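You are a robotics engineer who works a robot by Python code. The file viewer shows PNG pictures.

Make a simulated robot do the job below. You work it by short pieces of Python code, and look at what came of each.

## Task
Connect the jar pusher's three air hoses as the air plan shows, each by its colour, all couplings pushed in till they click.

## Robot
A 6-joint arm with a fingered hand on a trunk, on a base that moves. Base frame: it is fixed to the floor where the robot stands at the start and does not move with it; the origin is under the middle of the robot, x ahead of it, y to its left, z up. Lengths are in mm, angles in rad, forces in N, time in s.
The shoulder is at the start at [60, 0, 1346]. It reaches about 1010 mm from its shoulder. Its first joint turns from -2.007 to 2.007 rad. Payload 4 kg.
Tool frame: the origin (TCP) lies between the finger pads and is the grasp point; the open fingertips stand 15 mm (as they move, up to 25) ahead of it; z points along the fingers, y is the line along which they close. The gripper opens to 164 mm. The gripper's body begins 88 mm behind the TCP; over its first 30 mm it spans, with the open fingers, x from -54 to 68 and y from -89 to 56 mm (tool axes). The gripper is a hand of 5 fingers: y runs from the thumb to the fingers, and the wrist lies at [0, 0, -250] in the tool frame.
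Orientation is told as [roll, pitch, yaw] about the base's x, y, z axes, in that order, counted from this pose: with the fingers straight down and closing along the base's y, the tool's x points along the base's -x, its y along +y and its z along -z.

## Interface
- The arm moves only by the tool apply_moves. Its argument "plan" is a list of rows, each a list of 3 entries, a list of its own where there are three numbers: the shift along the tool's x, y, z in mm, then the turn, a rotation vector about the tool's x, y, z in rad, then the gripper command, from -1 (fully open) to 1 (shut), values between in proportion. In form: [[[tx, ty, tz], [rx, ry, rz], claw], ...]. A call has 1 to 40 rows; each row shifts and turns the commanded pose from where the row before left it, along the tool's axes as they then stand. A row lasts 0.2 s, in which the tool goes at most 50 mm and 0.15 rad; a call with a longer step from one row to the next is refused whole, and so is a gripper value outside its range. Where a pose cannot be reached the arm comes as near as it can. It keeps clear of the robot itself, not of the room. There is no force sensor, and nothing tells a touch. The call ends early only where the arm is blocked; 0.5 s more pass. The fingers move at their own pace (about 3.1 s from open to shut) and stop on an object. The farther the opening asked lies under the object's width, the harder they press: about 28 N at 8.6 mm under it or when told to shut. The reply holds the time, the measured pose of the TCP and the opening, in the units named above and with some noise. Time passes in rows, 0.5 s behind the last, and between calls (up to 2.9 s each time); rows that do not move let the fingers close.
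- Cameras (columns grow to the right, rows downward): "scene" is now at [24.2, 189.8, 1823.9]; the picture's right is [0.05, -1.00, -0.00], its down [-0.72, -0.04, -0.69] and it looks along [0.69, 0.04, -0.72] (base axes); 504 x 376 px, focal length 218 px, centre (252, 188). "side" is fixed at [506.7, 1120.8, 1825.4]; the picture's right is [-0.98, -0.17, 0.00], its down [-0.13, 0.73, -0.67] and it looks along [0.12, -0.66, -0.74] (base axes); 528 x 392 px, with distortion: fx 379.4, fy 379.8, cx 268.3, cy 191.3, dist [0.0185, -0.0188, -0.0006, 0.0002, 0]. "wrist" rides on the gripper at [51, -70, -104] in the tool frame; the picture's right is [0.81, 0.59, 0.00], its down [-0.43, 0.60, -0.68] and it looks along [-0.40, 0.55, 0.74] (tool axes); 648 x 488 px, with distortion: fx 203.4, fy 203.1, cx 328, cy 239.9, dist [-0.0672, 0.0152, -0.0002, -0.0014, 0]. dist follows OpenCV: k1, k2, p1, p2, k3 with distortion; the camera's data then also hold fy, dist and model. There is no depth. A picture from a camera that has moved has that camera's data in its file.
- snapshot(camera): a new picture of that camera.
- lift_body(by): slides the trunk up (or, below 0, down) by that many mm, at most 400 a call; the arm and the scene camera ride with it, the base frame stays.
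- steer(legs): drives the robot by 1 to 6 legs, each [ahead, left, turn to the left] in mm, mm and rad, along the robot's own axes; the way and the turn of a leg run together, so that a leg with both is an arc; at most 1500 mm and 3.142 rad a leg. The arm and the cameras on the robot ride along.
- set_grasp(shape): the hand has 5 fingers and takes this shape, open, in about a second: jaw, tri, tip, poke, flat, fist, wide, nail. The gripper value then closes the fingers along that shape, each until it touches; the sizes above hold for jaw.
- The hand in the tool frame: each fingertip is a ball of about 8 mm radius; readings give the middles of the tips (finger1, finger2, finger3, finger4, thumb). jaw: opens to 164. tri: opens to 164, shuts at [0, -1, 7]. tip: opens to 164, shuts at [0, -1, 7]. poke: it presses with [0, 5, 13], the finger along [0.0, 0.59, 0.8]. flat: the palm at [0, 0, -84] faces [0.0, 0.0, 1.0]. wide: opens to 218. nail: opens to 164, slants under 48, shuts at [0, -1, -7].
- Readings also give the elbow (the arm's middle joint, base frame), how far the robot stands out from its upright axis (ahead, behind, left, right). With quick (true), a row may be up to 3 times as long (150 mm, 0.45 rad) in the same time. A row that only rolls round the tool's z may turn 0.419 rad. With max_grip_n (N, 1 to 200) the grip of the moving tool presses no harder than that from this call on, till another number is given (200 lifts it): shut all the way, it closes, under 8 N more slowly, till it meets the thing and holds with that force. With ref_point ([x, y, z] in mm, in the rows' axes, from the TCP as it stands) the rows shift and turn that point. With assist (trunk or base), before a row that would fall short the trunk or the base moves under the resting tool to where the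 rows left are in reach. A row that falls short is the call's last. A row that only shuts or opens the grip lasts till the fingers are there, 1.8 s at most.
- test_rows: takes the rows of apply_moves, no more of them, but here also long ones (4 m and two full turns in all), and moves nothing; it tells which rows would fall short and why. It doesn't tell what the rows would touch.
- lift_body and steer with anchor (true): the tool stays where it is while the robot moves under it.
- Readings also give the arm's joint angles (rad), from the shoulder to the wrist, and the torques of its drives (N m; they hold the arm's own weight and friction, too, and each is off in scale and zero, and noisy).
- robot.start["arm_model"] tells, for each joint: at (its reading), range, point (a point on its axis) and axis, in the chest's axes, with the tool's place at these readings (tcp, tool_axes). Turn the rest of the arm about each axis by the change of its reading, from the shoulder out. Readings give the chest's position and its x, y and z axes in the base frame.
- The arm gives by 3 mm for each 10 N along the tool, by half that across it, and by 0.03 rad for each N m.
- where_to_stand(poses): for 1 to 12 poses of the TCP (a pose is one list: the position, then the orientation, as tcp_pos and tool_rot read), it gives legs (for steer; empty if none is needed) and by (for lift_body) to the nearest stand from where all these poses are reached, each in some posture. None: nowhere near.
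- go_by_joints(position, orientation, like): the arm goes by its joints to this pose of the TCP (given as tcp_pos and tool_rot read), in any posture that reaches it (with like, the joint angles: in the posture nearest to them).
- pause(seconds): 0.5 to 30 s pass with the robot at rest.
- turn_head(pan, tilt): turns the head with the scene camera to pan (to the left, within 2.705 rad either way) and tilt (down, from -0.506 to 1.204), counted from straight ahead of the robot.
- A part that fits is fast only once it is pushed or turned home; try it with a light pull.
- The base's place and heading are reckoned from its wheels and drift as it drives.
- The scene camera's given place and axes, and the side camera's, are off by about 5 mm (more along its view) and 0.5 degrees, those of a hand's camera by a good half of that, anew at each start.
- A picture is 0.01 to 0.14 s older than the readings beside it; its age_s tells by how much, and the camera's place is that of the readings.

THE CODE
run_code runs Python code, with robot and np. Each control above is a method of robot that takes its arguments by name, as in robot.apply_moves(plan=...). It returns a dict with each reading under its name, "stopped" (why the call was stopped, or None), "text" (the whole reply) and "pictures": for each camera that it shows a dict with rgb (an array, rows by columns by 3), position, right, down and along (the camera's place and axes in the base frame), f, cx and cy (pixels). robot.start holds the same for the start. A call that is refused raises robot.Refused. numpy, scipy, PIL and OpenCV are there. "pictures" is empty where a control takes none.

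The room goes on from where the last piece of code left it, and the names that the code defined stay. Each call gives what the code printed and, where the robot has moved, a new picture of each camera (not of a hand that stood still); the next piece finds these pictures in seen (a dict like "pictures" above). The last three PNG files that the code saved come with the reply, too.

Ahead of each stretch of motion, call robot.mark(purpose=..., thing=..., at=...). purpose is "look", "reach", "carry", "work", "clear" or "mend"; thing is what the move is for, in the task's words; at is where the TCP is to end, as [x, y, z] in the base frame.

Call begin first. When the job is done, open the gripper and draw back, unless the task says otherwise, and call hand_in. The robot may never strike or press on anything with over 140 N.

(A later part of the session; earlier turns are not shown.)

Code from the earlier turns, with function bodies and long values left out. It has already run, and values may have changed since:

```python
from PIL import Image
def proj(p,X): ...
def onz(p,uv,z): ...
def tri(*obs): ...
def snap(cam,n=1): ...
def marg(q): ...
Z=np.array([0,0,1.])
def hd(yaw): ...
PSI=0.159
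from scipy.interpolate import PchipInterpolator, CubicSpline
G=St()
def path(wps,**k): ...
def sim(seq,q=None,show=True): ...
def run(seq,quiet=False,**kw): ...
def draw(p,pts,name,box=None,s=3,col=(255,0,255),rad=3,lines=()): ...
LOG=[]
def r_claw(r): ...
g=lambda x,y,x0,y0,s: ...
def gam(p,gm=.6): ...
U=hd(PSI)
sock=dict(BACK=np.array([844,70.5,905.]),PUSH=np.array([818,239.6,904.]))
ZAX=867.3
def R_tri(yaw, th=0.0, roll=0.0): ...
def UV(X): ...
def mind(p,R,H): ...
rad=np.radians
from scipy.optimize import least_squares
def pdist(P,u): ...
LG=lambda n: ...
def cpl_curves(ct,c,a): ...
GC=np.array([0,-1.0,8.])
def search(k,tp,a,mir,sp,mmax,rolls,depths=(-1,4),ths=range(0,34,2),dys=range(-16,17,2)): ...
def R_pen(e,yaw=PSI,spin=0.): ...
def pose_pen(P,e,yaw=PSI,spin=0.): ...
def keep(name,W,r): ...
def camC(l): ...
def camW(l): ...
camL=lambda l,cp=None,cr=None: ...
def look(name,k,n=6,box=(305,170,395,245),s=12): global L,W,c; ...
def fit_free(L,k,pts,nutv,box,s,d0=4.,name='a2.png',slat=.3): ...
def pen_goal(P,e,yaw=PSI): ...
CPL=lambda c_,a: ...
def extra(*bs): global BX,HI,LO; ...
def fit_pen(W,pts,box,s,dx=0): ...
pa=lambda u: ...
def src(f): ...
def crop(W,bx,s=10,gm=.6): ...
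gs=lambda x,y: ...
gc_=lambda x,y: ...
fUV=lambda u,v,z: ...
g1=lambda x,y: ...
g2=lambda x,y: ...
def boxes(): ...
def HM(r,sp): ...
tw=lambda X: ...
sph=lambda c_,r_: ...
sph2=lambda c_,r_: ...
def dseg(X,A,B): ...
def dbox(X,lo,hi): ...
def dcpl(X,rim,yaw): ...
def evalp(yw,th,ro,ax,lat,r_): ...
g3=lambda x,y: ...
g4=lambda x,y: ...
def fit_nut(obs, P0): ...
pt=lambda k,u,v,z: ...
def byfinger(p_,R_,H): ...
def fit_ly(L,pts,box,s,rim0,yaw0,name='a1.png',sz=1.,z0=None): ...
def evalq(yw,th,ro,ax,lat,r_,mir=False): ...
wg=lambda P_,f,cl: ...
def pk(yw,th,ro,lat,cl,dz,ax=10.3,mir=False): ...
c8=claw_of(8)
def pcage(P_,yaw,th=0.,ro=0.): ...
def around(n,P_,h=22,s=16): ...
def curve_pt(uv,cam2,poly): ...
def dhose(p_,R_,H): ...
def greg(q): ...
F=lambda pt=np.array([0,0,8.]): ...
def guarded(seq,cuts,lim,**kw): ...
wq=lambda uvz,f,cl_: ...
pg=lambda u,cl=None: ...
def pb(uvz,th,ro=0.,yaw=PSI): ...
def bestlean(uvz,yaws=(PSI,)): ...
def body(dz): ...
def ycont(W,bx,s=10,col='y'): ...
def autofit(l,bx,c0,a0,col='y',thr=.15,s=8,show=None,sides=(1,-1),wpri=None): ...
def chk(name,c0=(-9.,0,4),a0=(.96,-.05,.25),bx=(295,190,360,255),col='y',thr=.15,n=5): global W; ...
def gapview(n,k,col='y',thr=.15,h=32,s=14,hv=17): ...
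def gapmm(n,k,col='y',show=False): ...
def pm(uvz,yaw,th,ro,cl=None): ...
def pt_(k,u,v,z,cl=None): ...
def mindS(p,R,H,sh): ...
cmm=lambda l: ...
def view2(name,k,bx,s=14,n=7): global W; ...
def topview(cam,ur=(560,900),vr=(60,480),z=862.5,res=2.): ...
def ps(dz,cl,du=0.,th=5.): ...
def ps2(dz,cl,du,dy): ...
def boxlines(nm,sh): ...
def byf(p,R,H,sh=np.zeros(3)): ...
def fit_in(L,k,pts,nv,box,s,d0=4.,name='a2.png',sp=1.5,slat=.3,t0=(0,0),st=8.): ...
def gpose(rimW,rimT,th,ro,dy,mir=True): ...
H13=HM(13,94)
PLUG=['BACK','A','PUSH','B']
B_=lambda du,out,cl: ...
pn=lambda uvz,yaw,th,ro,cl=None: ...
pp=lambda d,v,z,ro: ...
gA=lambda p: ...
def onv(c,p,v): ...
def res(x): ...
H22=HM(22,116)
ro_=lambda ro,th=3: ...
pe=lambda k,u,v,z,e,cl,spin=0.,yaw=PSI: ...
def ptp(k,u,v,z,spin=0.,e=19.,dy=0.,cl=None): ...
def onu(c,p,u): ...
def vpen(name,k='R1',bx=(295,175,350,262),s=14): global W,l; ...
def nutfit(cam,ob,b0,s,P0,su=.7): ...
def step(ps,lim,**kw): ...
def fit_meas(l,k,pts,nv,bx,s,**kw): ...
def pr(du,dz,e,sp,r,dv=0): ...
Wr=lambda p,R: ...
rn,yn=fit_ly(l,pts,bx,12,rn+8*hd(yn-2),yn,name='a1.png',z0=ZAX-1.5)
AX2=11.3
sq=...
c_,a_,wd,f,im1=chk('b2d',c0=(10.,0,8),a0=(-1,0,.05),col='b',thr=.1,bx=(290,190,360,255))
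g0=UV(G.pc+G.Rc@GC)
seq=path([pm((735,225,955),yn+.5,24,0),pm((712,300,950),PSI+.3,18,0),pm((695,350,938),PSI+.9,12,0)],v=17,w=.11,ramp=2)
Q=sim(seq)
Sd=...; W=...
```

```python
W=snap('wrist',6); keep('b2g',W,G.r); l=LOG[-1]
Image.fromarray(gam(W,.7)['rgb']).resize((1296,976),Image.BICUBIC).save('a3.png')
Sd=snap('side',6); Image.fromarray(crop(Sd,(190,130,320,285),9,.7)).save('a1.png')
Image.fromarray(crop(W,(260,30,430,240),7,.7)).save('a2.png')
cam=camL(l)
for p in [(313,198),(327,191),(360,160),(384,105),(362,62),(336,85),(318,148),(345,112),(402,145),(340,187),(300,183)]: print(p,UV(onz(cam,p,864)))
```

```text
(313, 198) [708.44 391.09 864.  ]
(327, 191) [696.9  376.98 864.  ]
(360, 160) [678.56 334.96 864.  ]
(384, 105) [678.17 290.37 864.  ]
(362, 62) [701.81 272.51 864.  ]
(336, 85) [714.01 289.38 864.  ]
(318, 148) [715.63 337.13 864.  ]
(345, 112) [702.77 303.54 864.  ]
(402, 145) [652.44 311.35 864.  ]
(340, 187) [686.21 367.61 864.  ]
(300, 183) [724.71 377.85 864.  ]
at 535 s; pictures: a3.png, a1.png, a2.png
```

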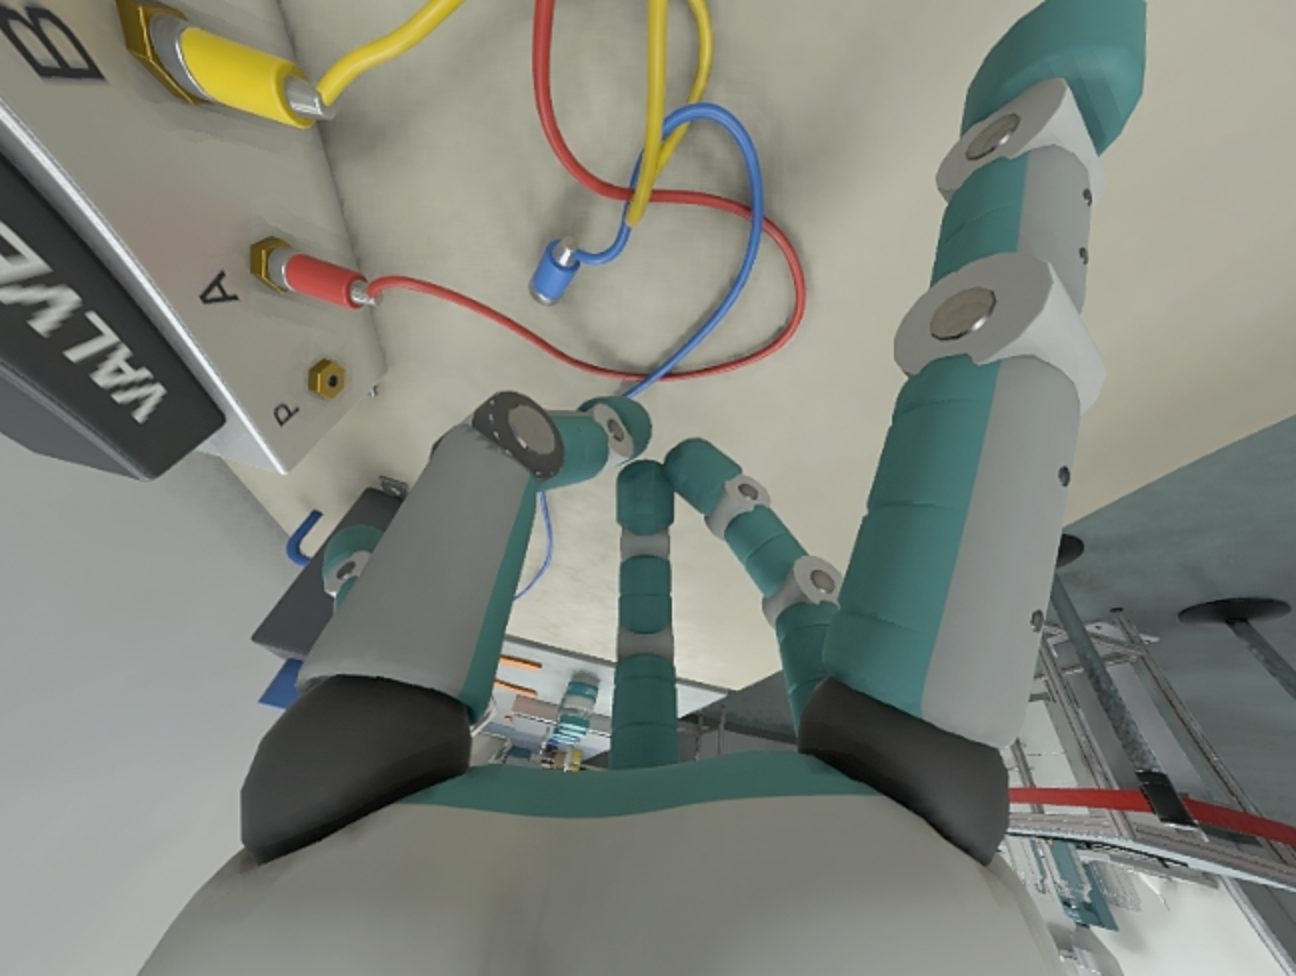

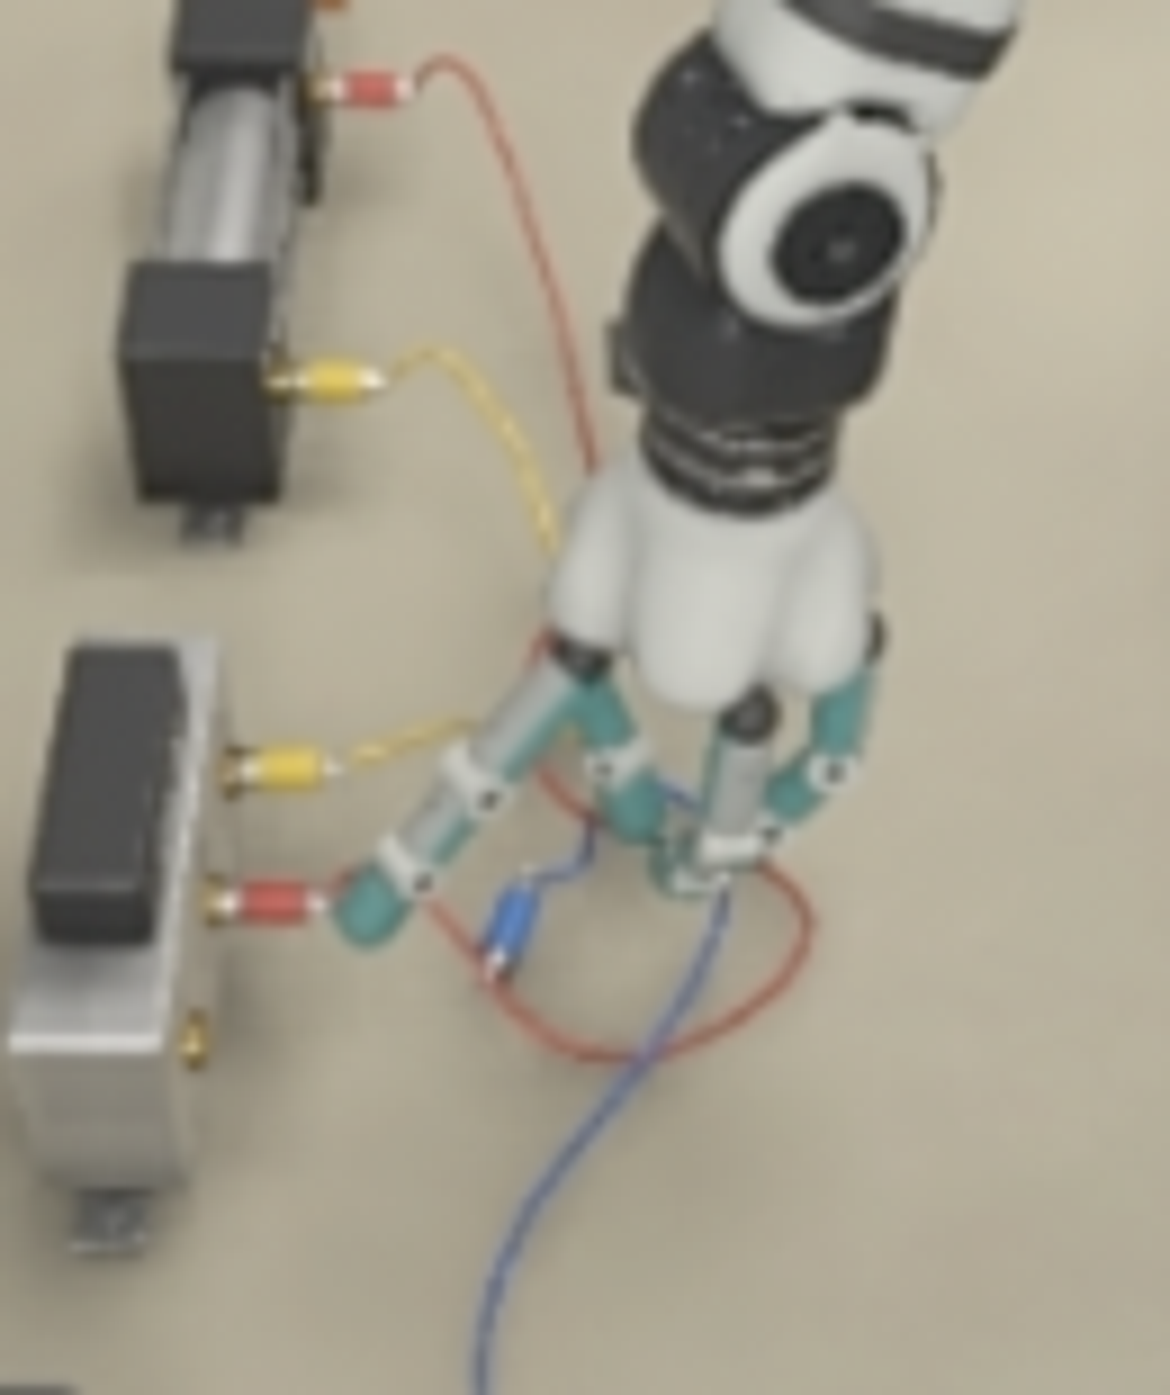

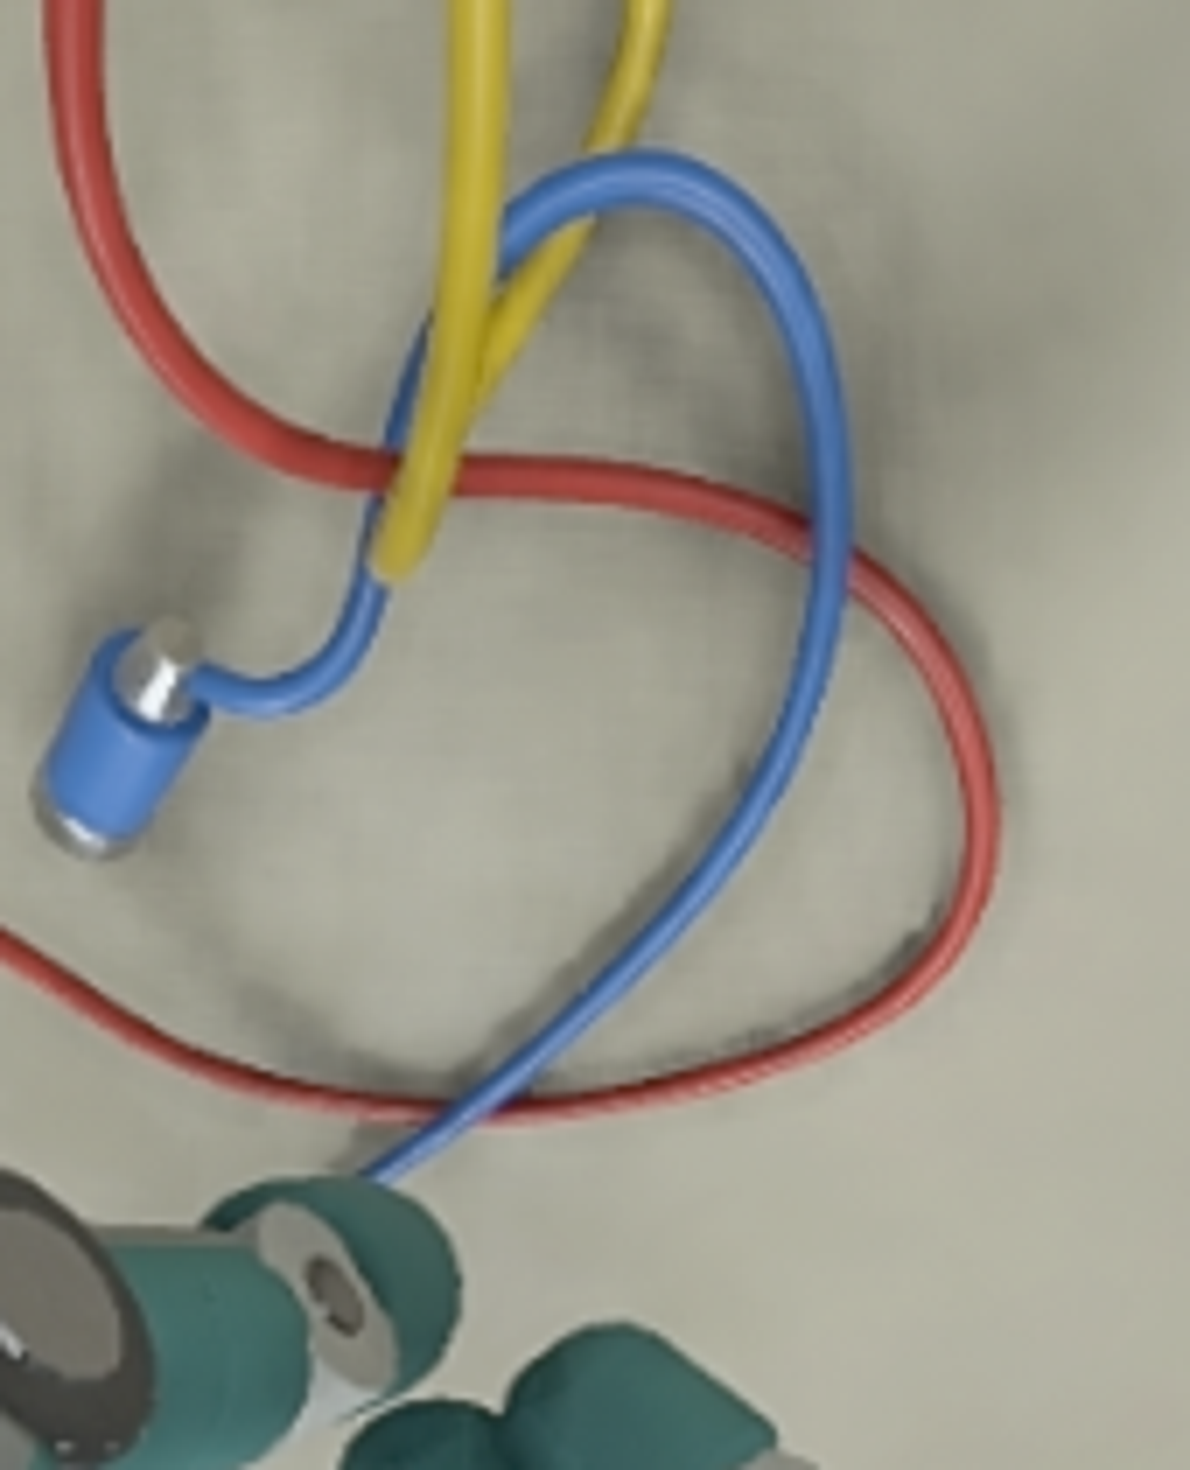

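```python
bx=(250,105,310,165); Image.fromarray(crop(W,bx,16,.7)).save('a1.png')
Sc=snap('scene',6); Image.fromarray(crop(Sc,(200,150,280,220),16,.7)).save('a2.png')
gs=lambda p:np.array(g(*p,190,130,9))
def curve3(sp,wp,cw=None):
    wp=np.array(wp,float); t=np.linspace(0,len(wp)-1,200); WP=PchipInterpolator(np.arange(len(wp)),wp)(t); out=[]
    for p in sp:
        rs=[tri((Sd,gs(p)),(cam,w)) for w in WP]; X,e=min(rs,key=lambda r:r[1].sum()); out.append(np.r_[UV(X),e.sum()])
    return np.array(out)
# side camera offset from the plugs
for k,p in (('A',(275,902)),('B',(290,768))):
    X=sock[k]-16.3*U; print(k,proj(Sd,X),gs(p),UV(onz(Sd,gs(p),X[2]))-UV(X))
print(curve3([(345,880),(430,905),(470,955),(500,990),(560,1045),(640,1058)],np.array([(368,293),(385,283),(450,298),(520,330),(580,368),(650,378),(740,368)])/2))
print(UV(tri((Sd,gs((512,925))),(cam,(277,137)))[0]),UV(onz(Sd,gs((512,925)),866)),UV(onz(Sd,gs((530,875)),866)),UV(onz(Sd,gs((495,970)),866)))
```

```text
A [221.89 232.1 ] [220.11 229.78] [ 6.18 -8.55  0.  ]
B [223.57 217.67] [221.78 214.89] [  6.61 -10.95  -0.  ]
[[806.08 341.63 910.19   6.41]
 [780.93 341.78 899.92   0.12]
 [767.54 352.78 887.01   0.01]
 [757.38 361.47 879.33   0.12]
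 [736.62 377.47 870.72   0.22]
 [710.07 378.31 864.88   0.15]]
[751.48 333.02 875.7 ] [755.8  324.82 866.  ] [750.63 303.17 866.  ] [760.61 343.85 866.  ]
at 535 s; pictures: a1.png, a2.png
```

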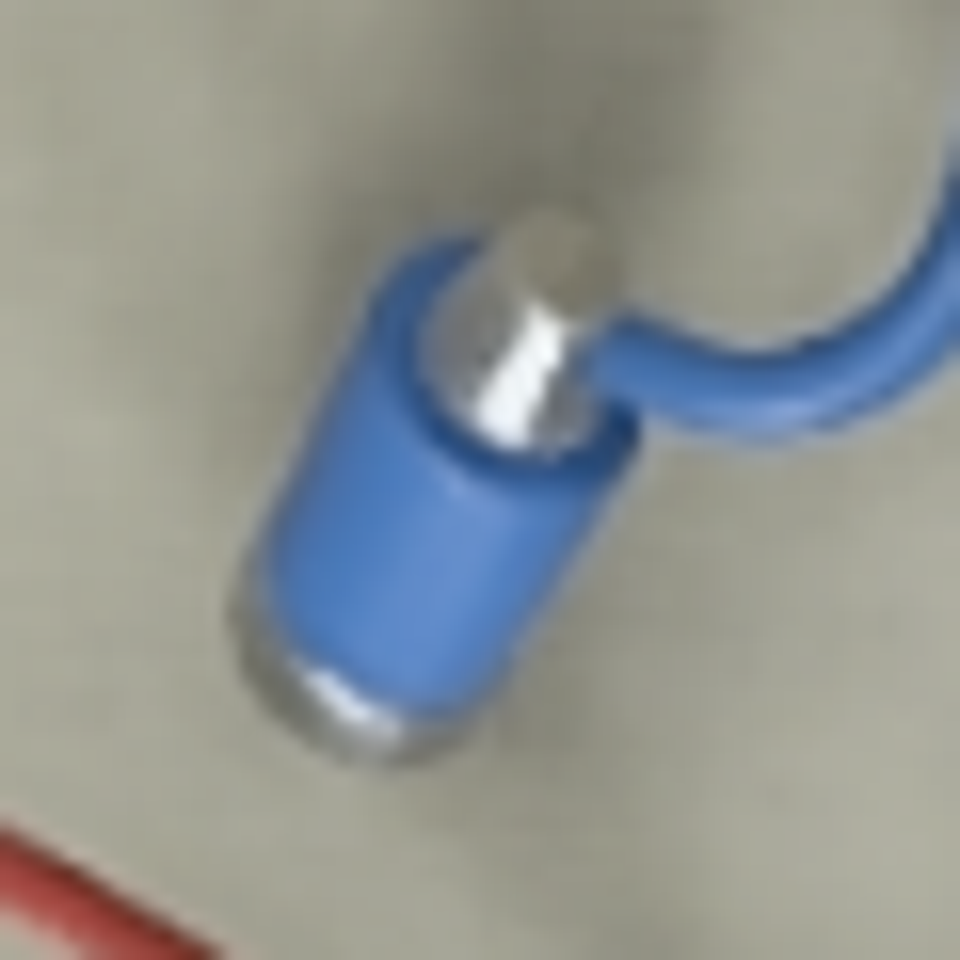

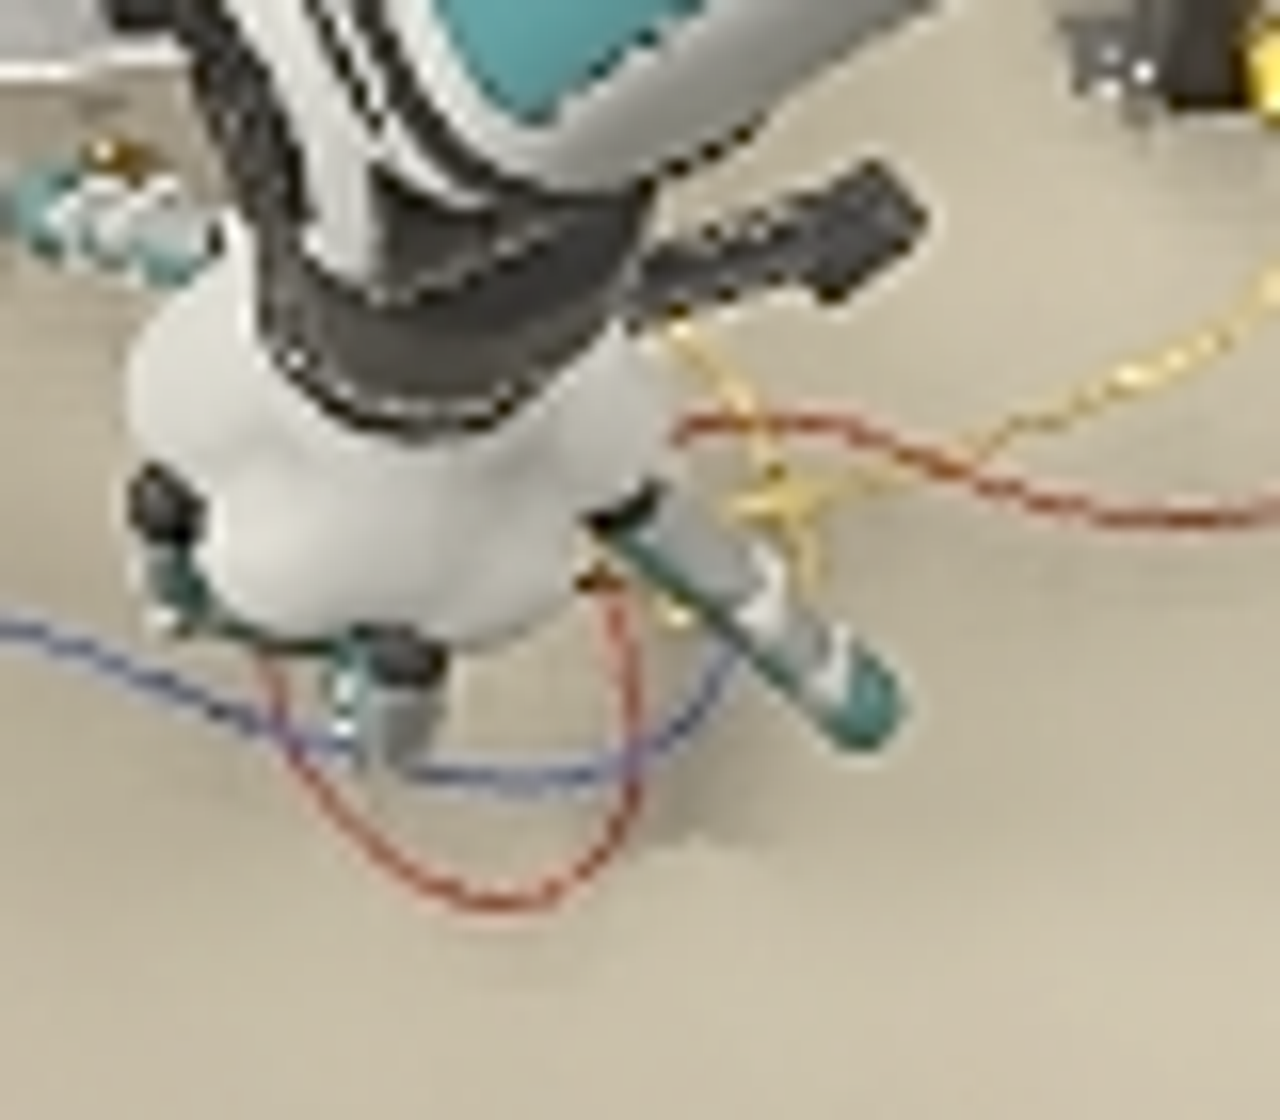

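```python
gs=lambda p:np.array(g(*p,190,130,9))+[1.8,2.5]
pts={'s':[(370,300),(320,405),(270,510),(238,570),(635,455),(570,560),(505,670),(470,735)],'rim':[(400,255),(455,230),(385,340),(420,425),(500,480),(580,478),(640,425)],'front':[(268,575),(290,640),(350,692),(420,715),(470,700)],'collar':[(228,610),(250,690),(310,745),(390,768),(440,755)]}
def fit3(L,pts,box,s,rim0,yaw0,side=None,name='a1.png'):
    cam=camL(L); px=lambda u:np.array(g(*u,box[0],box[1],s)); ax=lambda x:hd(x[3])*np.cos(x[4])+Z*np.sin(x[4])
    def res(x):
        C_=cpl_curves(cam,x[:3],ax(x)); o=[]
        for k,L_ in pts.items():
            Ps=[proj(cam,C_[k+t]) for t in('+1','-1')] if k in('s','n','b') else [proj(cam,C_[k])]
            o+=[min(pdist(P,px(u)) for P in Ps)/.5 for u in L_]
        if side is not None: o+=list((proj(Sd,x[:3]+10.9*ax(x))-side)/.6)
        return np.r_[o,x[4]/1.]
    f=least_squares(res,np.r_[rim0,yaw0,0],x_scale=[1,1,1,.05,.05]); x=f.x
    print('uv',UV(x[:3]),'yaw-PSI %.1f pitch %.1f'%(np.degrees(x[3]-PSI),np.degrees(x[4])),'cost %.1f'%f.cost)
    if name: draw(gam(cam,.7),[],name,box,s,lines=list(cpl_curves(cam,x[:3],ax(x)).values()),col=(0,255,255))
    return x
x=fit3(l,pts,bx,16,fUV(750,325,867),PSI+1.3,side=gs((512,925)))
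rn,yn=fit_ly(l,pts,bx,16,x[:3],x[3],name='a2.png',z0=ZAX-1.5)
print(curve3([(430,905),(470,955),(500,990),(560,1045),(640,1058)],np.array([(368,293),(385,283),(450,298),(520,330),(580,368),(650,378),(740,368)])/2))
print(curve3([(548,790),(575,812),(600,823)],np.array([(543,80),(555,145),(600,187),(650,196),(700,200)])/2))
print(curve3([(560,875),(588,858),(595,835)],np.array([(578,257),(605,257),(622,240),(630,205),(638,160)])/2))
print(curve3([(665,785),(695,808),(718,920),(690,1000)],np.array([(660,125),(700,108),(740,130),(757,190),(745,270),(710,330),(660,375),(630,395)])/2))
```

```text
uv [745.66 325.59 872.76] yaw-PSI 67.0 pitch -21.3 cost 5.6
rim [685.96 443.01 867.61] uv [747.45 328.82 867.61] yaw 1.354 cost 152.9
[[775.59 346.37 893.63   0.02]
 [761.87 358.28 881.83   0.32]
 [751.92 367.52 875.09   0.38]
 [731.09 382.15 864.46   0.4 ]
 [704.7  382.28 857.5    0.31]]
[[738.34 293.33 889.04   0.01]
 [729.08 296.52 880.9    0.07]
 [720.52 296.67 875.     0.16]]
[[733.37 321.13 877.32   0.02]
 [724.21 310.98 873.69   0.08]
 [722.32 307.63 882.59   1.34]]
[[696.89 322.49 929.67   0.04]
 [686.98 316.79 910.07   0.04]
 [678.85 296.81 818.6    0.02]
 [688.04 360.96 860.95   0.01]]
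at 535 s; pictures: a1.png, a2.png
```

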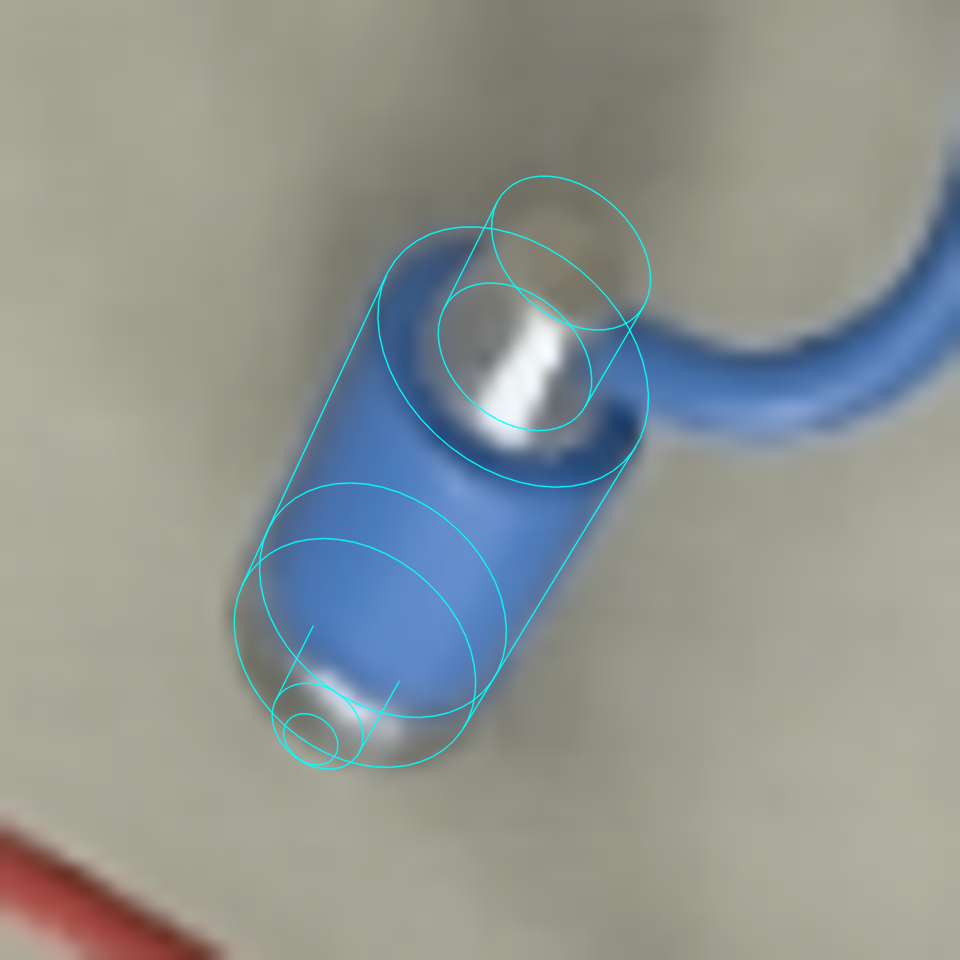

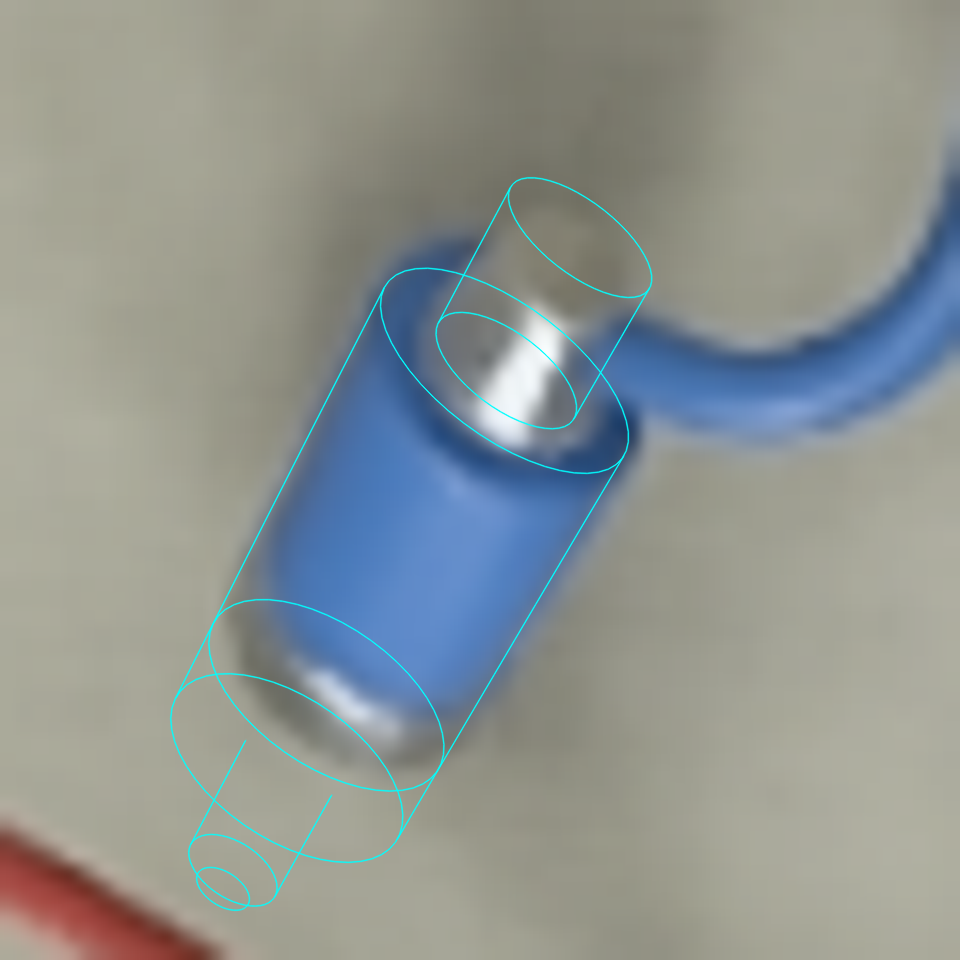

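```python
xY=x.copy()
def poly(P,n=60):
    P=np.array(P,float); t=np.r_[0,np.cumsum(np.linalg.norm(np.diff(P,axis=0),axis=1))]; return PchipInterpolator(t,P)(np.linspace(0,t[-1],n))
HOS={'redA':poly([(812,350,901),(803,344,901),(790,341,899),(775.6,346.4,893.6),(762,358,882),(752,367.5,875),(731,382,864),(705,382,860)]),
 'yelB':poly([(812,293,900),(795,285,897),(770,272,890),(735,262,880)]),
 'redS':poly([(745,250,890),(738,293,889),(729,296.5,881),(720,296.7,875),(680,292,862)]),
 'blue':poly([(742,320,876),(733,321,877),(724,311,874),(718,295,872)])}
def hosecl(p,R,H):
    X=UV(p+H[0]@R.T); nm=np.array(H[2]); o={}
    for k,C_ in HOS.items():
        d=np.linalg.norm(X[:,None]-C_,axis=2).min(1)-H[1]-2.3; i=d.argmin(); o[k]=(str(nm[i]),round(float(d[i]),1))
    return o
def grasp_pose(x,rimT,th,ro,dyaw):
    R=R_tri(x[3]+rad(dyaw),rad(th),rad(ro)); a=hd(x[3])*np.cos(x[4])+Z*np.sin(x[4]); m=x[:3]+8*a
    return m-R@np.array([rimT[0]+8*np.cos(-x[4]+rad(th)),rimT[1],rimT[2]]),R
for th,ro,dyw in [(0,0,0),(0,-10,0),(0,-10,-10),(-4,-10,-10),(-4,-15,-12),(0,-10,10)]:
    p,R=grasp_pose(xY,(-7.5,-1,5),th,ro,dyw)
    for H_,nm in((HM(20,118),'open'),(HM(14,96),'shut')):
        print(th,ro,dyw,nm,{k:round(float(v),1) for k,v in byf(p+3*Z,R,H_).items()},hosecl(p,R,H_))
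PLUG_=list(PLUG)
for rx in (-6,-7.5,-9):
    for pit in (8,13,18):
        a=np.array([np.cos(rad(pit)),0,np.sin(rad(pit))]); tp=np.array([rx,-.9,5+rx*np.tan(rad(pit))])+36.7*a
        print(rx,pit,search('P',tp,a,False,100,4,range(-44,-10,4),depths=(0,9.5),ths=range(4,24,2),dys=range(-4,5,2)))
```

```text
0 0 0 open {'f1': 19.4, 'f2': 2.0, 'f3': 2.8, 'f4': 19.4, 'th': 2.8} {'redA': ('f2', -10.3), 'yelB': ('f3', 10.1), 'redS': ('f3', 18.9), 'blue': ('f3', 9.0)}
0 0 0 shut {'f1': 5.0, 'f2': 2.8, 'f3': 2.8, 'f4': 5.0, 'th': 2.8} {'redA': ('f2', -8.9), 'yelB': ('f3', 13.8), 'redS': ('f3', 18.7), 'blue': ('f3', 5.6)}
0 -10 0 open {'f1': 13.0, 'f2': 5.8, 'f3': 5.8, 'f4': 13.0, 'th': -0.5} {'redA': ('f2', -9.4), 'yelB': ('f3', 17.9), 'redS': ('f3', 16.8), 'blue': ('f3', 8.1)}
0 -10 0 shut {'f1': 0.0, 'f2': 4.9, 'f3': 4.9, 'f4': 0.0, 'th': 0.5} {'redA': ('f2', -6.2), 'yelB': ('f3', 21.7), 'redS': ('f3', 16.9), 'blue': ('f3', 4.6)}
0 -10 -10 open {'f1': 13.0, 'f2': 5.8, 'f3': 5.8, 'f4': 13.0, 'th': -0.5} {'redA': ('f2', -5.2), 'yelB': ('f3', 19.3), 'redS': ('f3', 11.5), 'blue': ('f3', 5.7)}
0 -10 -10 shut {'f1': 0.0, 'f2': 4.9, 'f3': 4.9, 'f4': 0.0, 'th': 0.5} {'redA': ('f2', -3.1), 'yelB': ('f3', 23.1), 'redS': ('f4', 10.7), 'blue': ('f3', 2.4)}
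-4 -10 -10 open {'f1': 5.2, 'f2': 5.0, 'f3': 6.6, 'f4': 20.6, 'th': -0.5} {'redA': ('f2', -6.9), 'yelB': ('f3', 20.8), 'redS': ('f3', 12.7), 'blue': ('f3', 5.4)}
-4 -10 -10 shut {'f1': -6.3, 'f2': 4.4, 'f3': 5.5, 'f4': 6.3, 'th': 0.5} {'redA': ('f2', -5.1), 'yelB': ('f3', 24.6), 'redS': ('f4', 12.4), 'blue': ('f3', 2.1)}
-4 -15 -12 open {'f1': 2.1, 'f2': 6.5, 'f3': 8.0, 'f4': 17.2, 'th': -2.1} {'redA': ('f2', -5.5), 'yelB': ('f3', 24.4), 'redS': ('f3', 11.5), 'blue': ('f3', 4.3)}
-4 -15 -12 shut {'f1': -8.6, 'f2': 5.4, 'f3': 6.5, 'f4': 3.7, 'th': -0.6} {'redA': ('f2', -3.7), 'yelB': ('f3', 28.3), 'redS': ('f4', 9.7), 'blue': ('f3', 1.2)}
0 -10 10 open {'f1': 13.0, 'f2': 5.8, 'f3': 5.8, 'f4': 13.0, 'th': -0.5} {'redA': ('f2', -10.4), 'yelB': ('f3', 17.4), 'redS': ('f3', 22.2), 'blue': ('th', 8.2)}
0 -10 10 shut {'f1': 0.0, 'f2': 4.9, 'f3': 4.9, 'f4': 0.0, 'th': 0.5} {'redA': ('f2', -8.2), 'yelB': ('f3', 21.2), 'redS': ('f3', 21.5), 'blue': ('th', 5.7)}
-6 8 (1.1, 'f2/valve', 'th', 10, 'ro', -36, 'dy', 2, 'mis', 2.8)
-6 13 (2.9, 'f1/valve', 'th', 14, 'ro', -28, 'dy', 2, 'mis', 2.2)
-6 18 (2.7, 'f4/table', 'th', 16, 'ro', -24, 'dy', 2, 'mis', 2.8)
-7.5 8 (1.5, 'f2/valve', 'th', 12, 'ro', -32, 'dy', 0, 'mis', 4.0)
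-7.5 13 (1.9, 'f4/table', 'th', 12, 'ro', -32, 'dy', -2, 'mis', 2.2)
-7.5 18 (2.6, 'f4/table', 'th', 16, 'ro', -24, 'dy', 2, 'mis', 2.8)
-9 8 (-0.0, 'f2/valve', 'th', 10, 'ro', -40, 'dy', -2, 'mis', 2.8)
-9 13 (1.1, 'f2/valve', 'th', 12, 'ro', -32, 'dy', -2, 'mis', 2.2)
-9 18 (1.9, 'f1/valve', 'th', 16, 'ro', -20, 'dy', 0, 'mis', 2.0)
at 535 s; pictures: none, as the robot has not moved
```

```python
MIR=False
pg,Rg=grasp_pose(xY,(-7.5,-1,5),-1,-8,-9)
robot.mark(purpose='mend',thing='blue coupling that slipped out',at=[float(v) for v in pg])
seq=path([pn((697,348,948),PSI+3.5,-4,0,r_claw(19)),pn((706,345,950),PSI+2.6,0,0,r_claw(24)),pn((726,340,940),PSI+1.7,0,-3,r_claw(24)),(pg+44*Z-3*U,Rg,r_claw(21))],v=17,w=.145,ramp=2)
Q=sim(seq); print([(int(mind(p,R,H22)[0]),mind(p,R,H22)[1]) for p,R,c in seq[::2]]); print(hosecl(*seq[-1][:2],H22))
if np.min([marg(q) for q in Q])>.02:
    run(seq); print(F())
    W=snap('wrist',1); W=snap('wrist',6); keep('b2h',W,G.r); l=LOG[-1]
    Image.fromarray(gam(W,.7)['rgb']).resize((1296,976),Image.BICUBIC).save('a3.png')
    aY=hd(xY[3])*np.cos(xY[4])+Z*np.sin(xY[4]); u=np.round(proj(camL(l),xY[:3]+14*aY)).astype(int); bx=(u[0]-40,u[1]-35,u[0]+40,u[1]+35); print(bx)
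    Image.fromarray(crop(W,bx,14,.7)).save('a1.png')
    draw(gam(camL(l),.7),[],'a2.png',bx,14,lines=list(cpl_curves(camL(l),xY[:3],aY).values()),col=(0,255,255))
```

```text
rows 24 end q [-0.74  0.46  2.13 -0.27  0.53  1.37] min margins [1.19 0.57 0.21 2.6  0.79 0.92] max step [0.01 0.02 0.03 0.07 0.05 0.21]
[(56, 'f4/sol'), (43, 'f4/sol'), (35, 'f4/sol'), (35, 'f4/sol'), (44, 'f4/valve'), (57, 'f4/valve'), (77, 'f4/cplB'), (71, 'f3/cplA'), (65, 'f3/cplA'), (57, 'f2/cplA'), (43, 'f2/cplA'), (32, 'f2/cplA')]
{'redA': ('f2', 14.2), 'yelB': ('f3', 37.9), 'redS': ('f3', 25.7), 'blue': ('th', 29.3)}
t 540.4 p [685.6 448.2 922.2] err [1.8 1.9 3.3] rot err mrad [-5.3 -0.3 -1.4] open 26.0
 tips [[112.9, -35.7, -11.2], [13.1, 17.0, 7.1], [-12.8, 17.0, 7.4], [-110.5, -36.4, -7.6], [-0.1, -21.2, 6.1]]
 q [-0.744, 0.454, 0.0, 2.122, -0.269, 0.539, 1.375] tau [0.09, -19.0, 0.7, -5.18, -0.1, -0.25, -0.25]
[-0.22  0.22  0.71]
(np.int64(287), np.int64(149), np.int64(367), np.int64(219))
at 540 s; pictures: scene, wrist, side, a3.png, a1.png, a2.png
```

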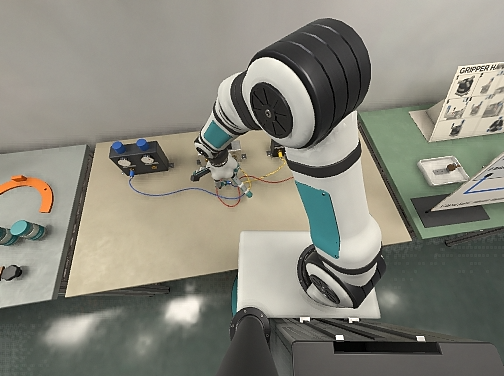

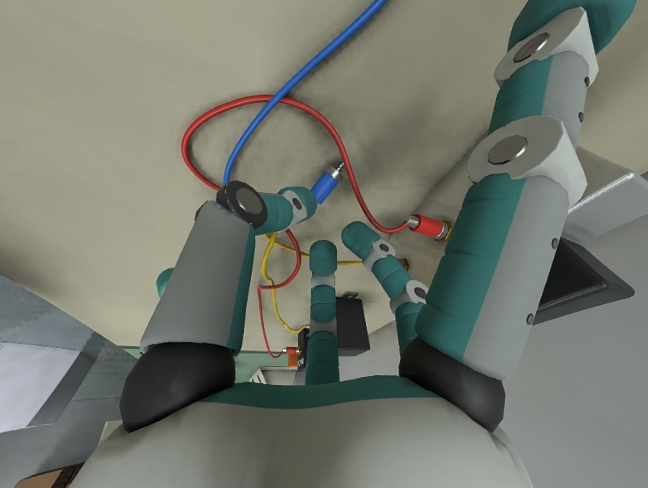

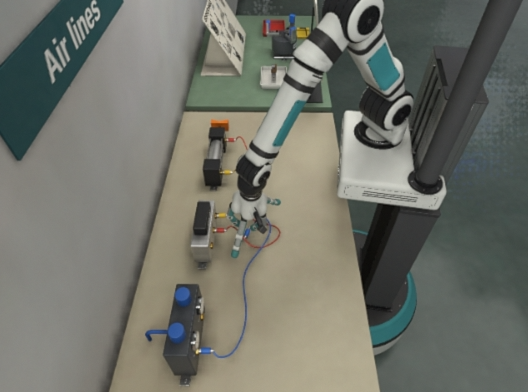

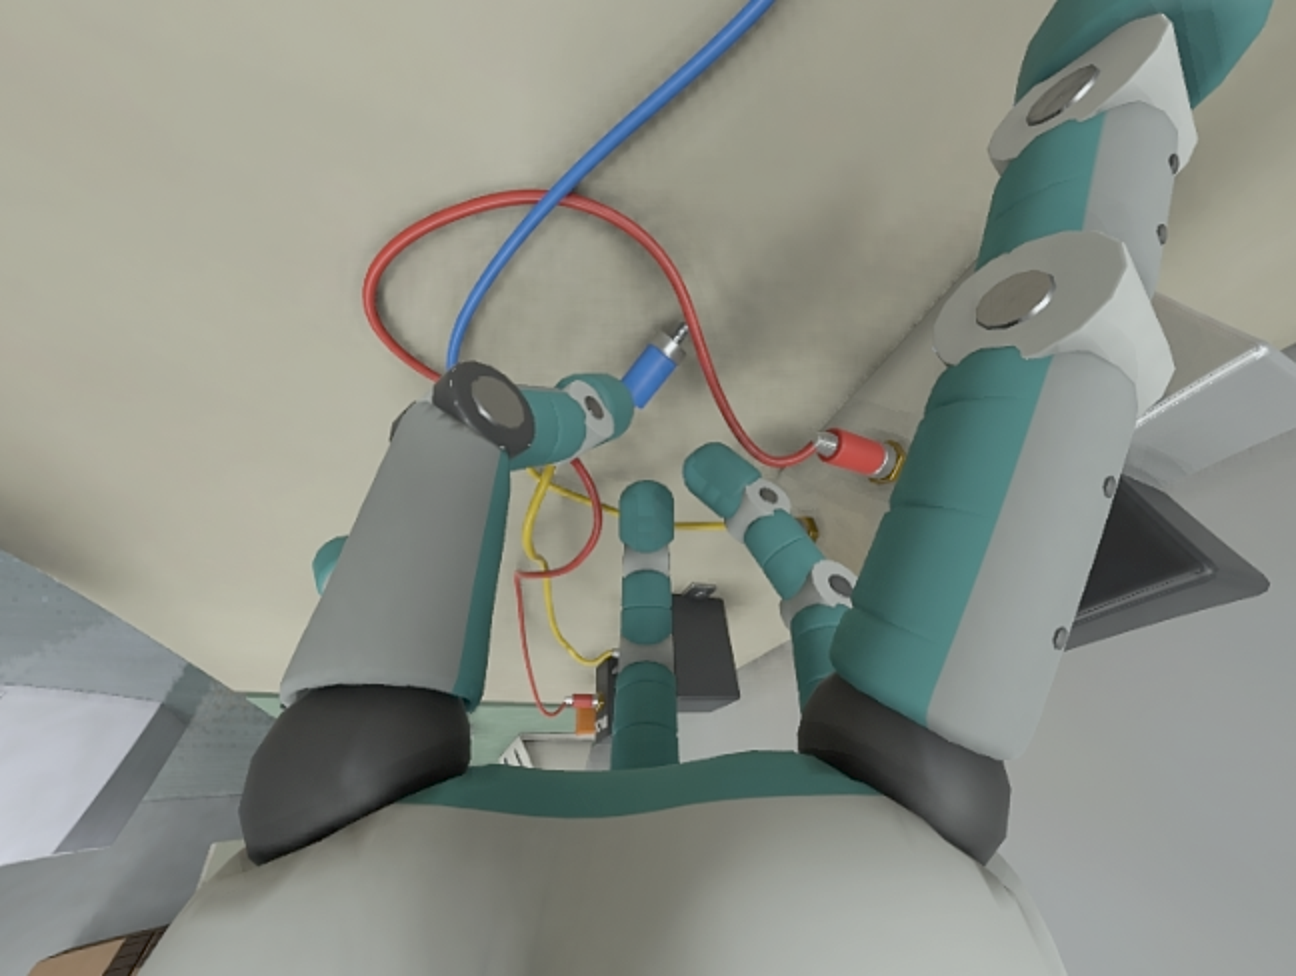

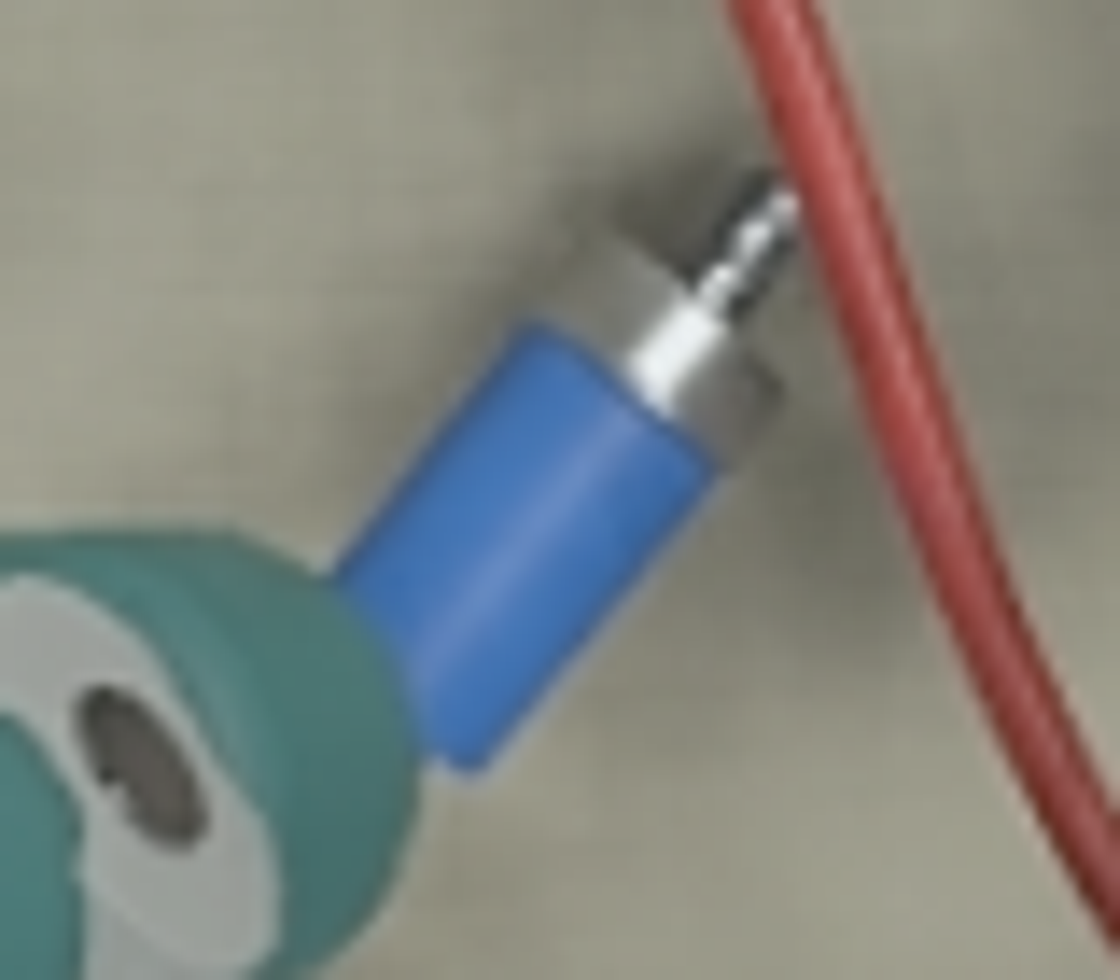

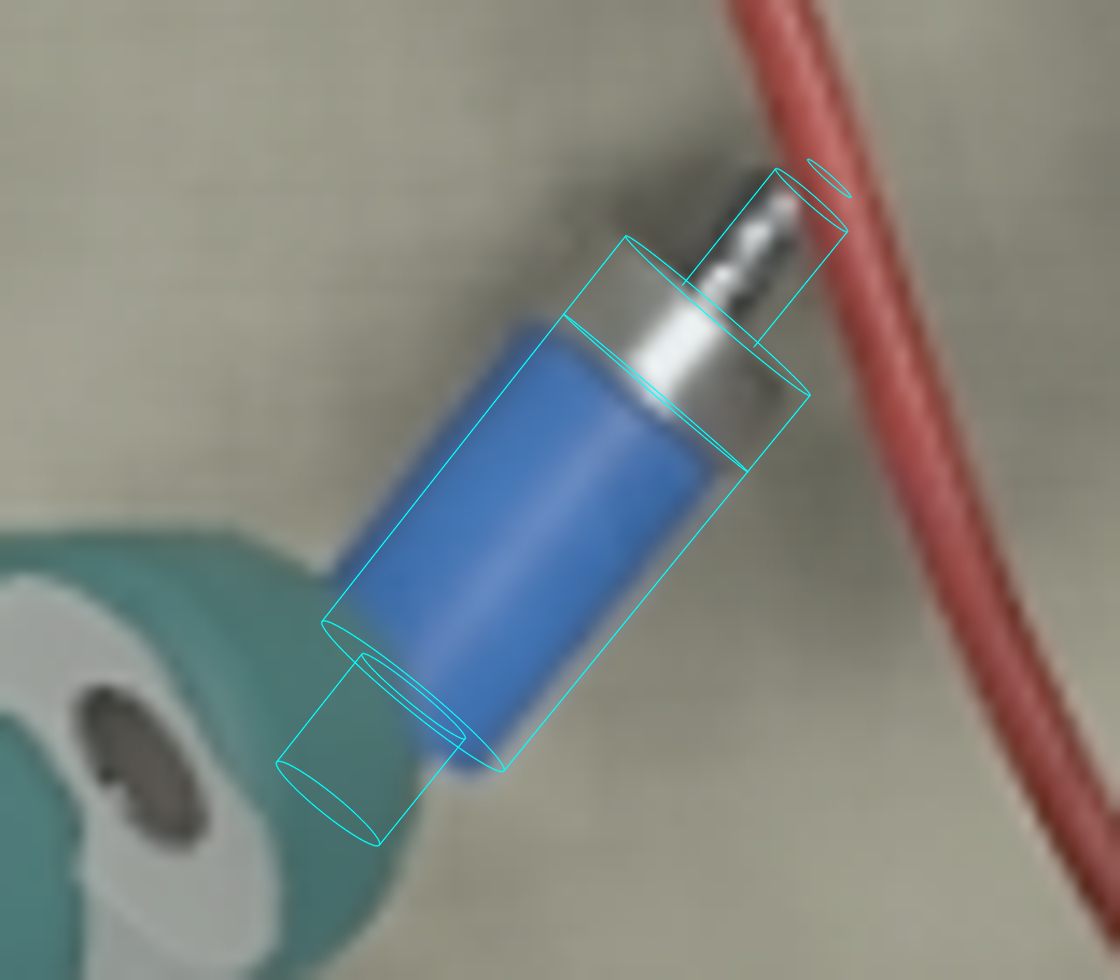

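```python
ptsG=dict(pts); bxG=(250,105,310,165)
ptsH={'s':[(335,570),(420,450),(515,325),(580,255),(490,762),(590,635),(700,495),(770,410)],'front':[(540,320),(620,385),(715,462)],'rim':[(435,758),(465,778)],'collar':[(610,228),(680,280),(780,385)],'n':[(690,265),(745,185),(745,325),(795,255)]}
def fit3m(obs,x0):
    ax=lambda x:hd(x[3])*np.cos(x[4])+Z*np.sin(x[4])
    def res(x):
        o=[]
        for j,(n,pts_,box,s) in enumerate(obs):
            cam=camL(LG(n)); px=lambda u:np.array(g(*u,box[0],box[1],s)); sh=x[5:8] if j<len(obs)-1 else 0
            C_=cpl_curves(cam,x[:3]+sh,ax(x))
            for k,L_ in pts_.items():
                Ps=[proj(cam,C_[k+t]) for t in('+1','-1')] if k in('s','n','b') else [proj(cam,C_[k])]
                o+=[min(pdist(P,px(u)) for P in Ps)/.5 for u in L_]
        return np.r_[o,x[5:8]/.8]
    f=least_squares(res,np.r_[x0[:5],0,0,0],x_scale=[1,1,1,.05,.05,1,1,1]); x=f.x
    print('uv',UV(x[:3]),'yaw-PSI %.1f pitch %.1f'%(np.degrees(x[3]-PSI),np.degrees(x[4])),'cost %.1f'%f.cost,'shift',x[5:],'lowest %.1f'%(x[2]+27.2*np.sin(x[4])-6.7*np.cos(x[4]))); return x[:5]
xY=fit3m([('b2g',ptsG,bxG,16),('b2h',ptsH,bx,14)],xY); aY=hd(xY[3])*np.cos(xY[4])+Z*np.sin(xY[4])
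draw(gam(camL(l),.7),[],'a2.png',bx,14,lines=list(cpl_curves(camL(l),xY[:3],aY).values()),col=(0,255,255))
draw(gam(camL(l),.7),[],'a1.png',(200,100,480,330),5,lines=[np.array([fUV(*q) for q in C_]) for C_ in HOS.values()],col=(0,255,255))
```

```text
uv [743.94 325.82 873.86] yaw-PSI 66.7 pitch -21.6 cost 14.7 shift [ 1.42 -0.58  0.06] lowest 857.6
at 540 s; pictures: a2.png, a1.png
```

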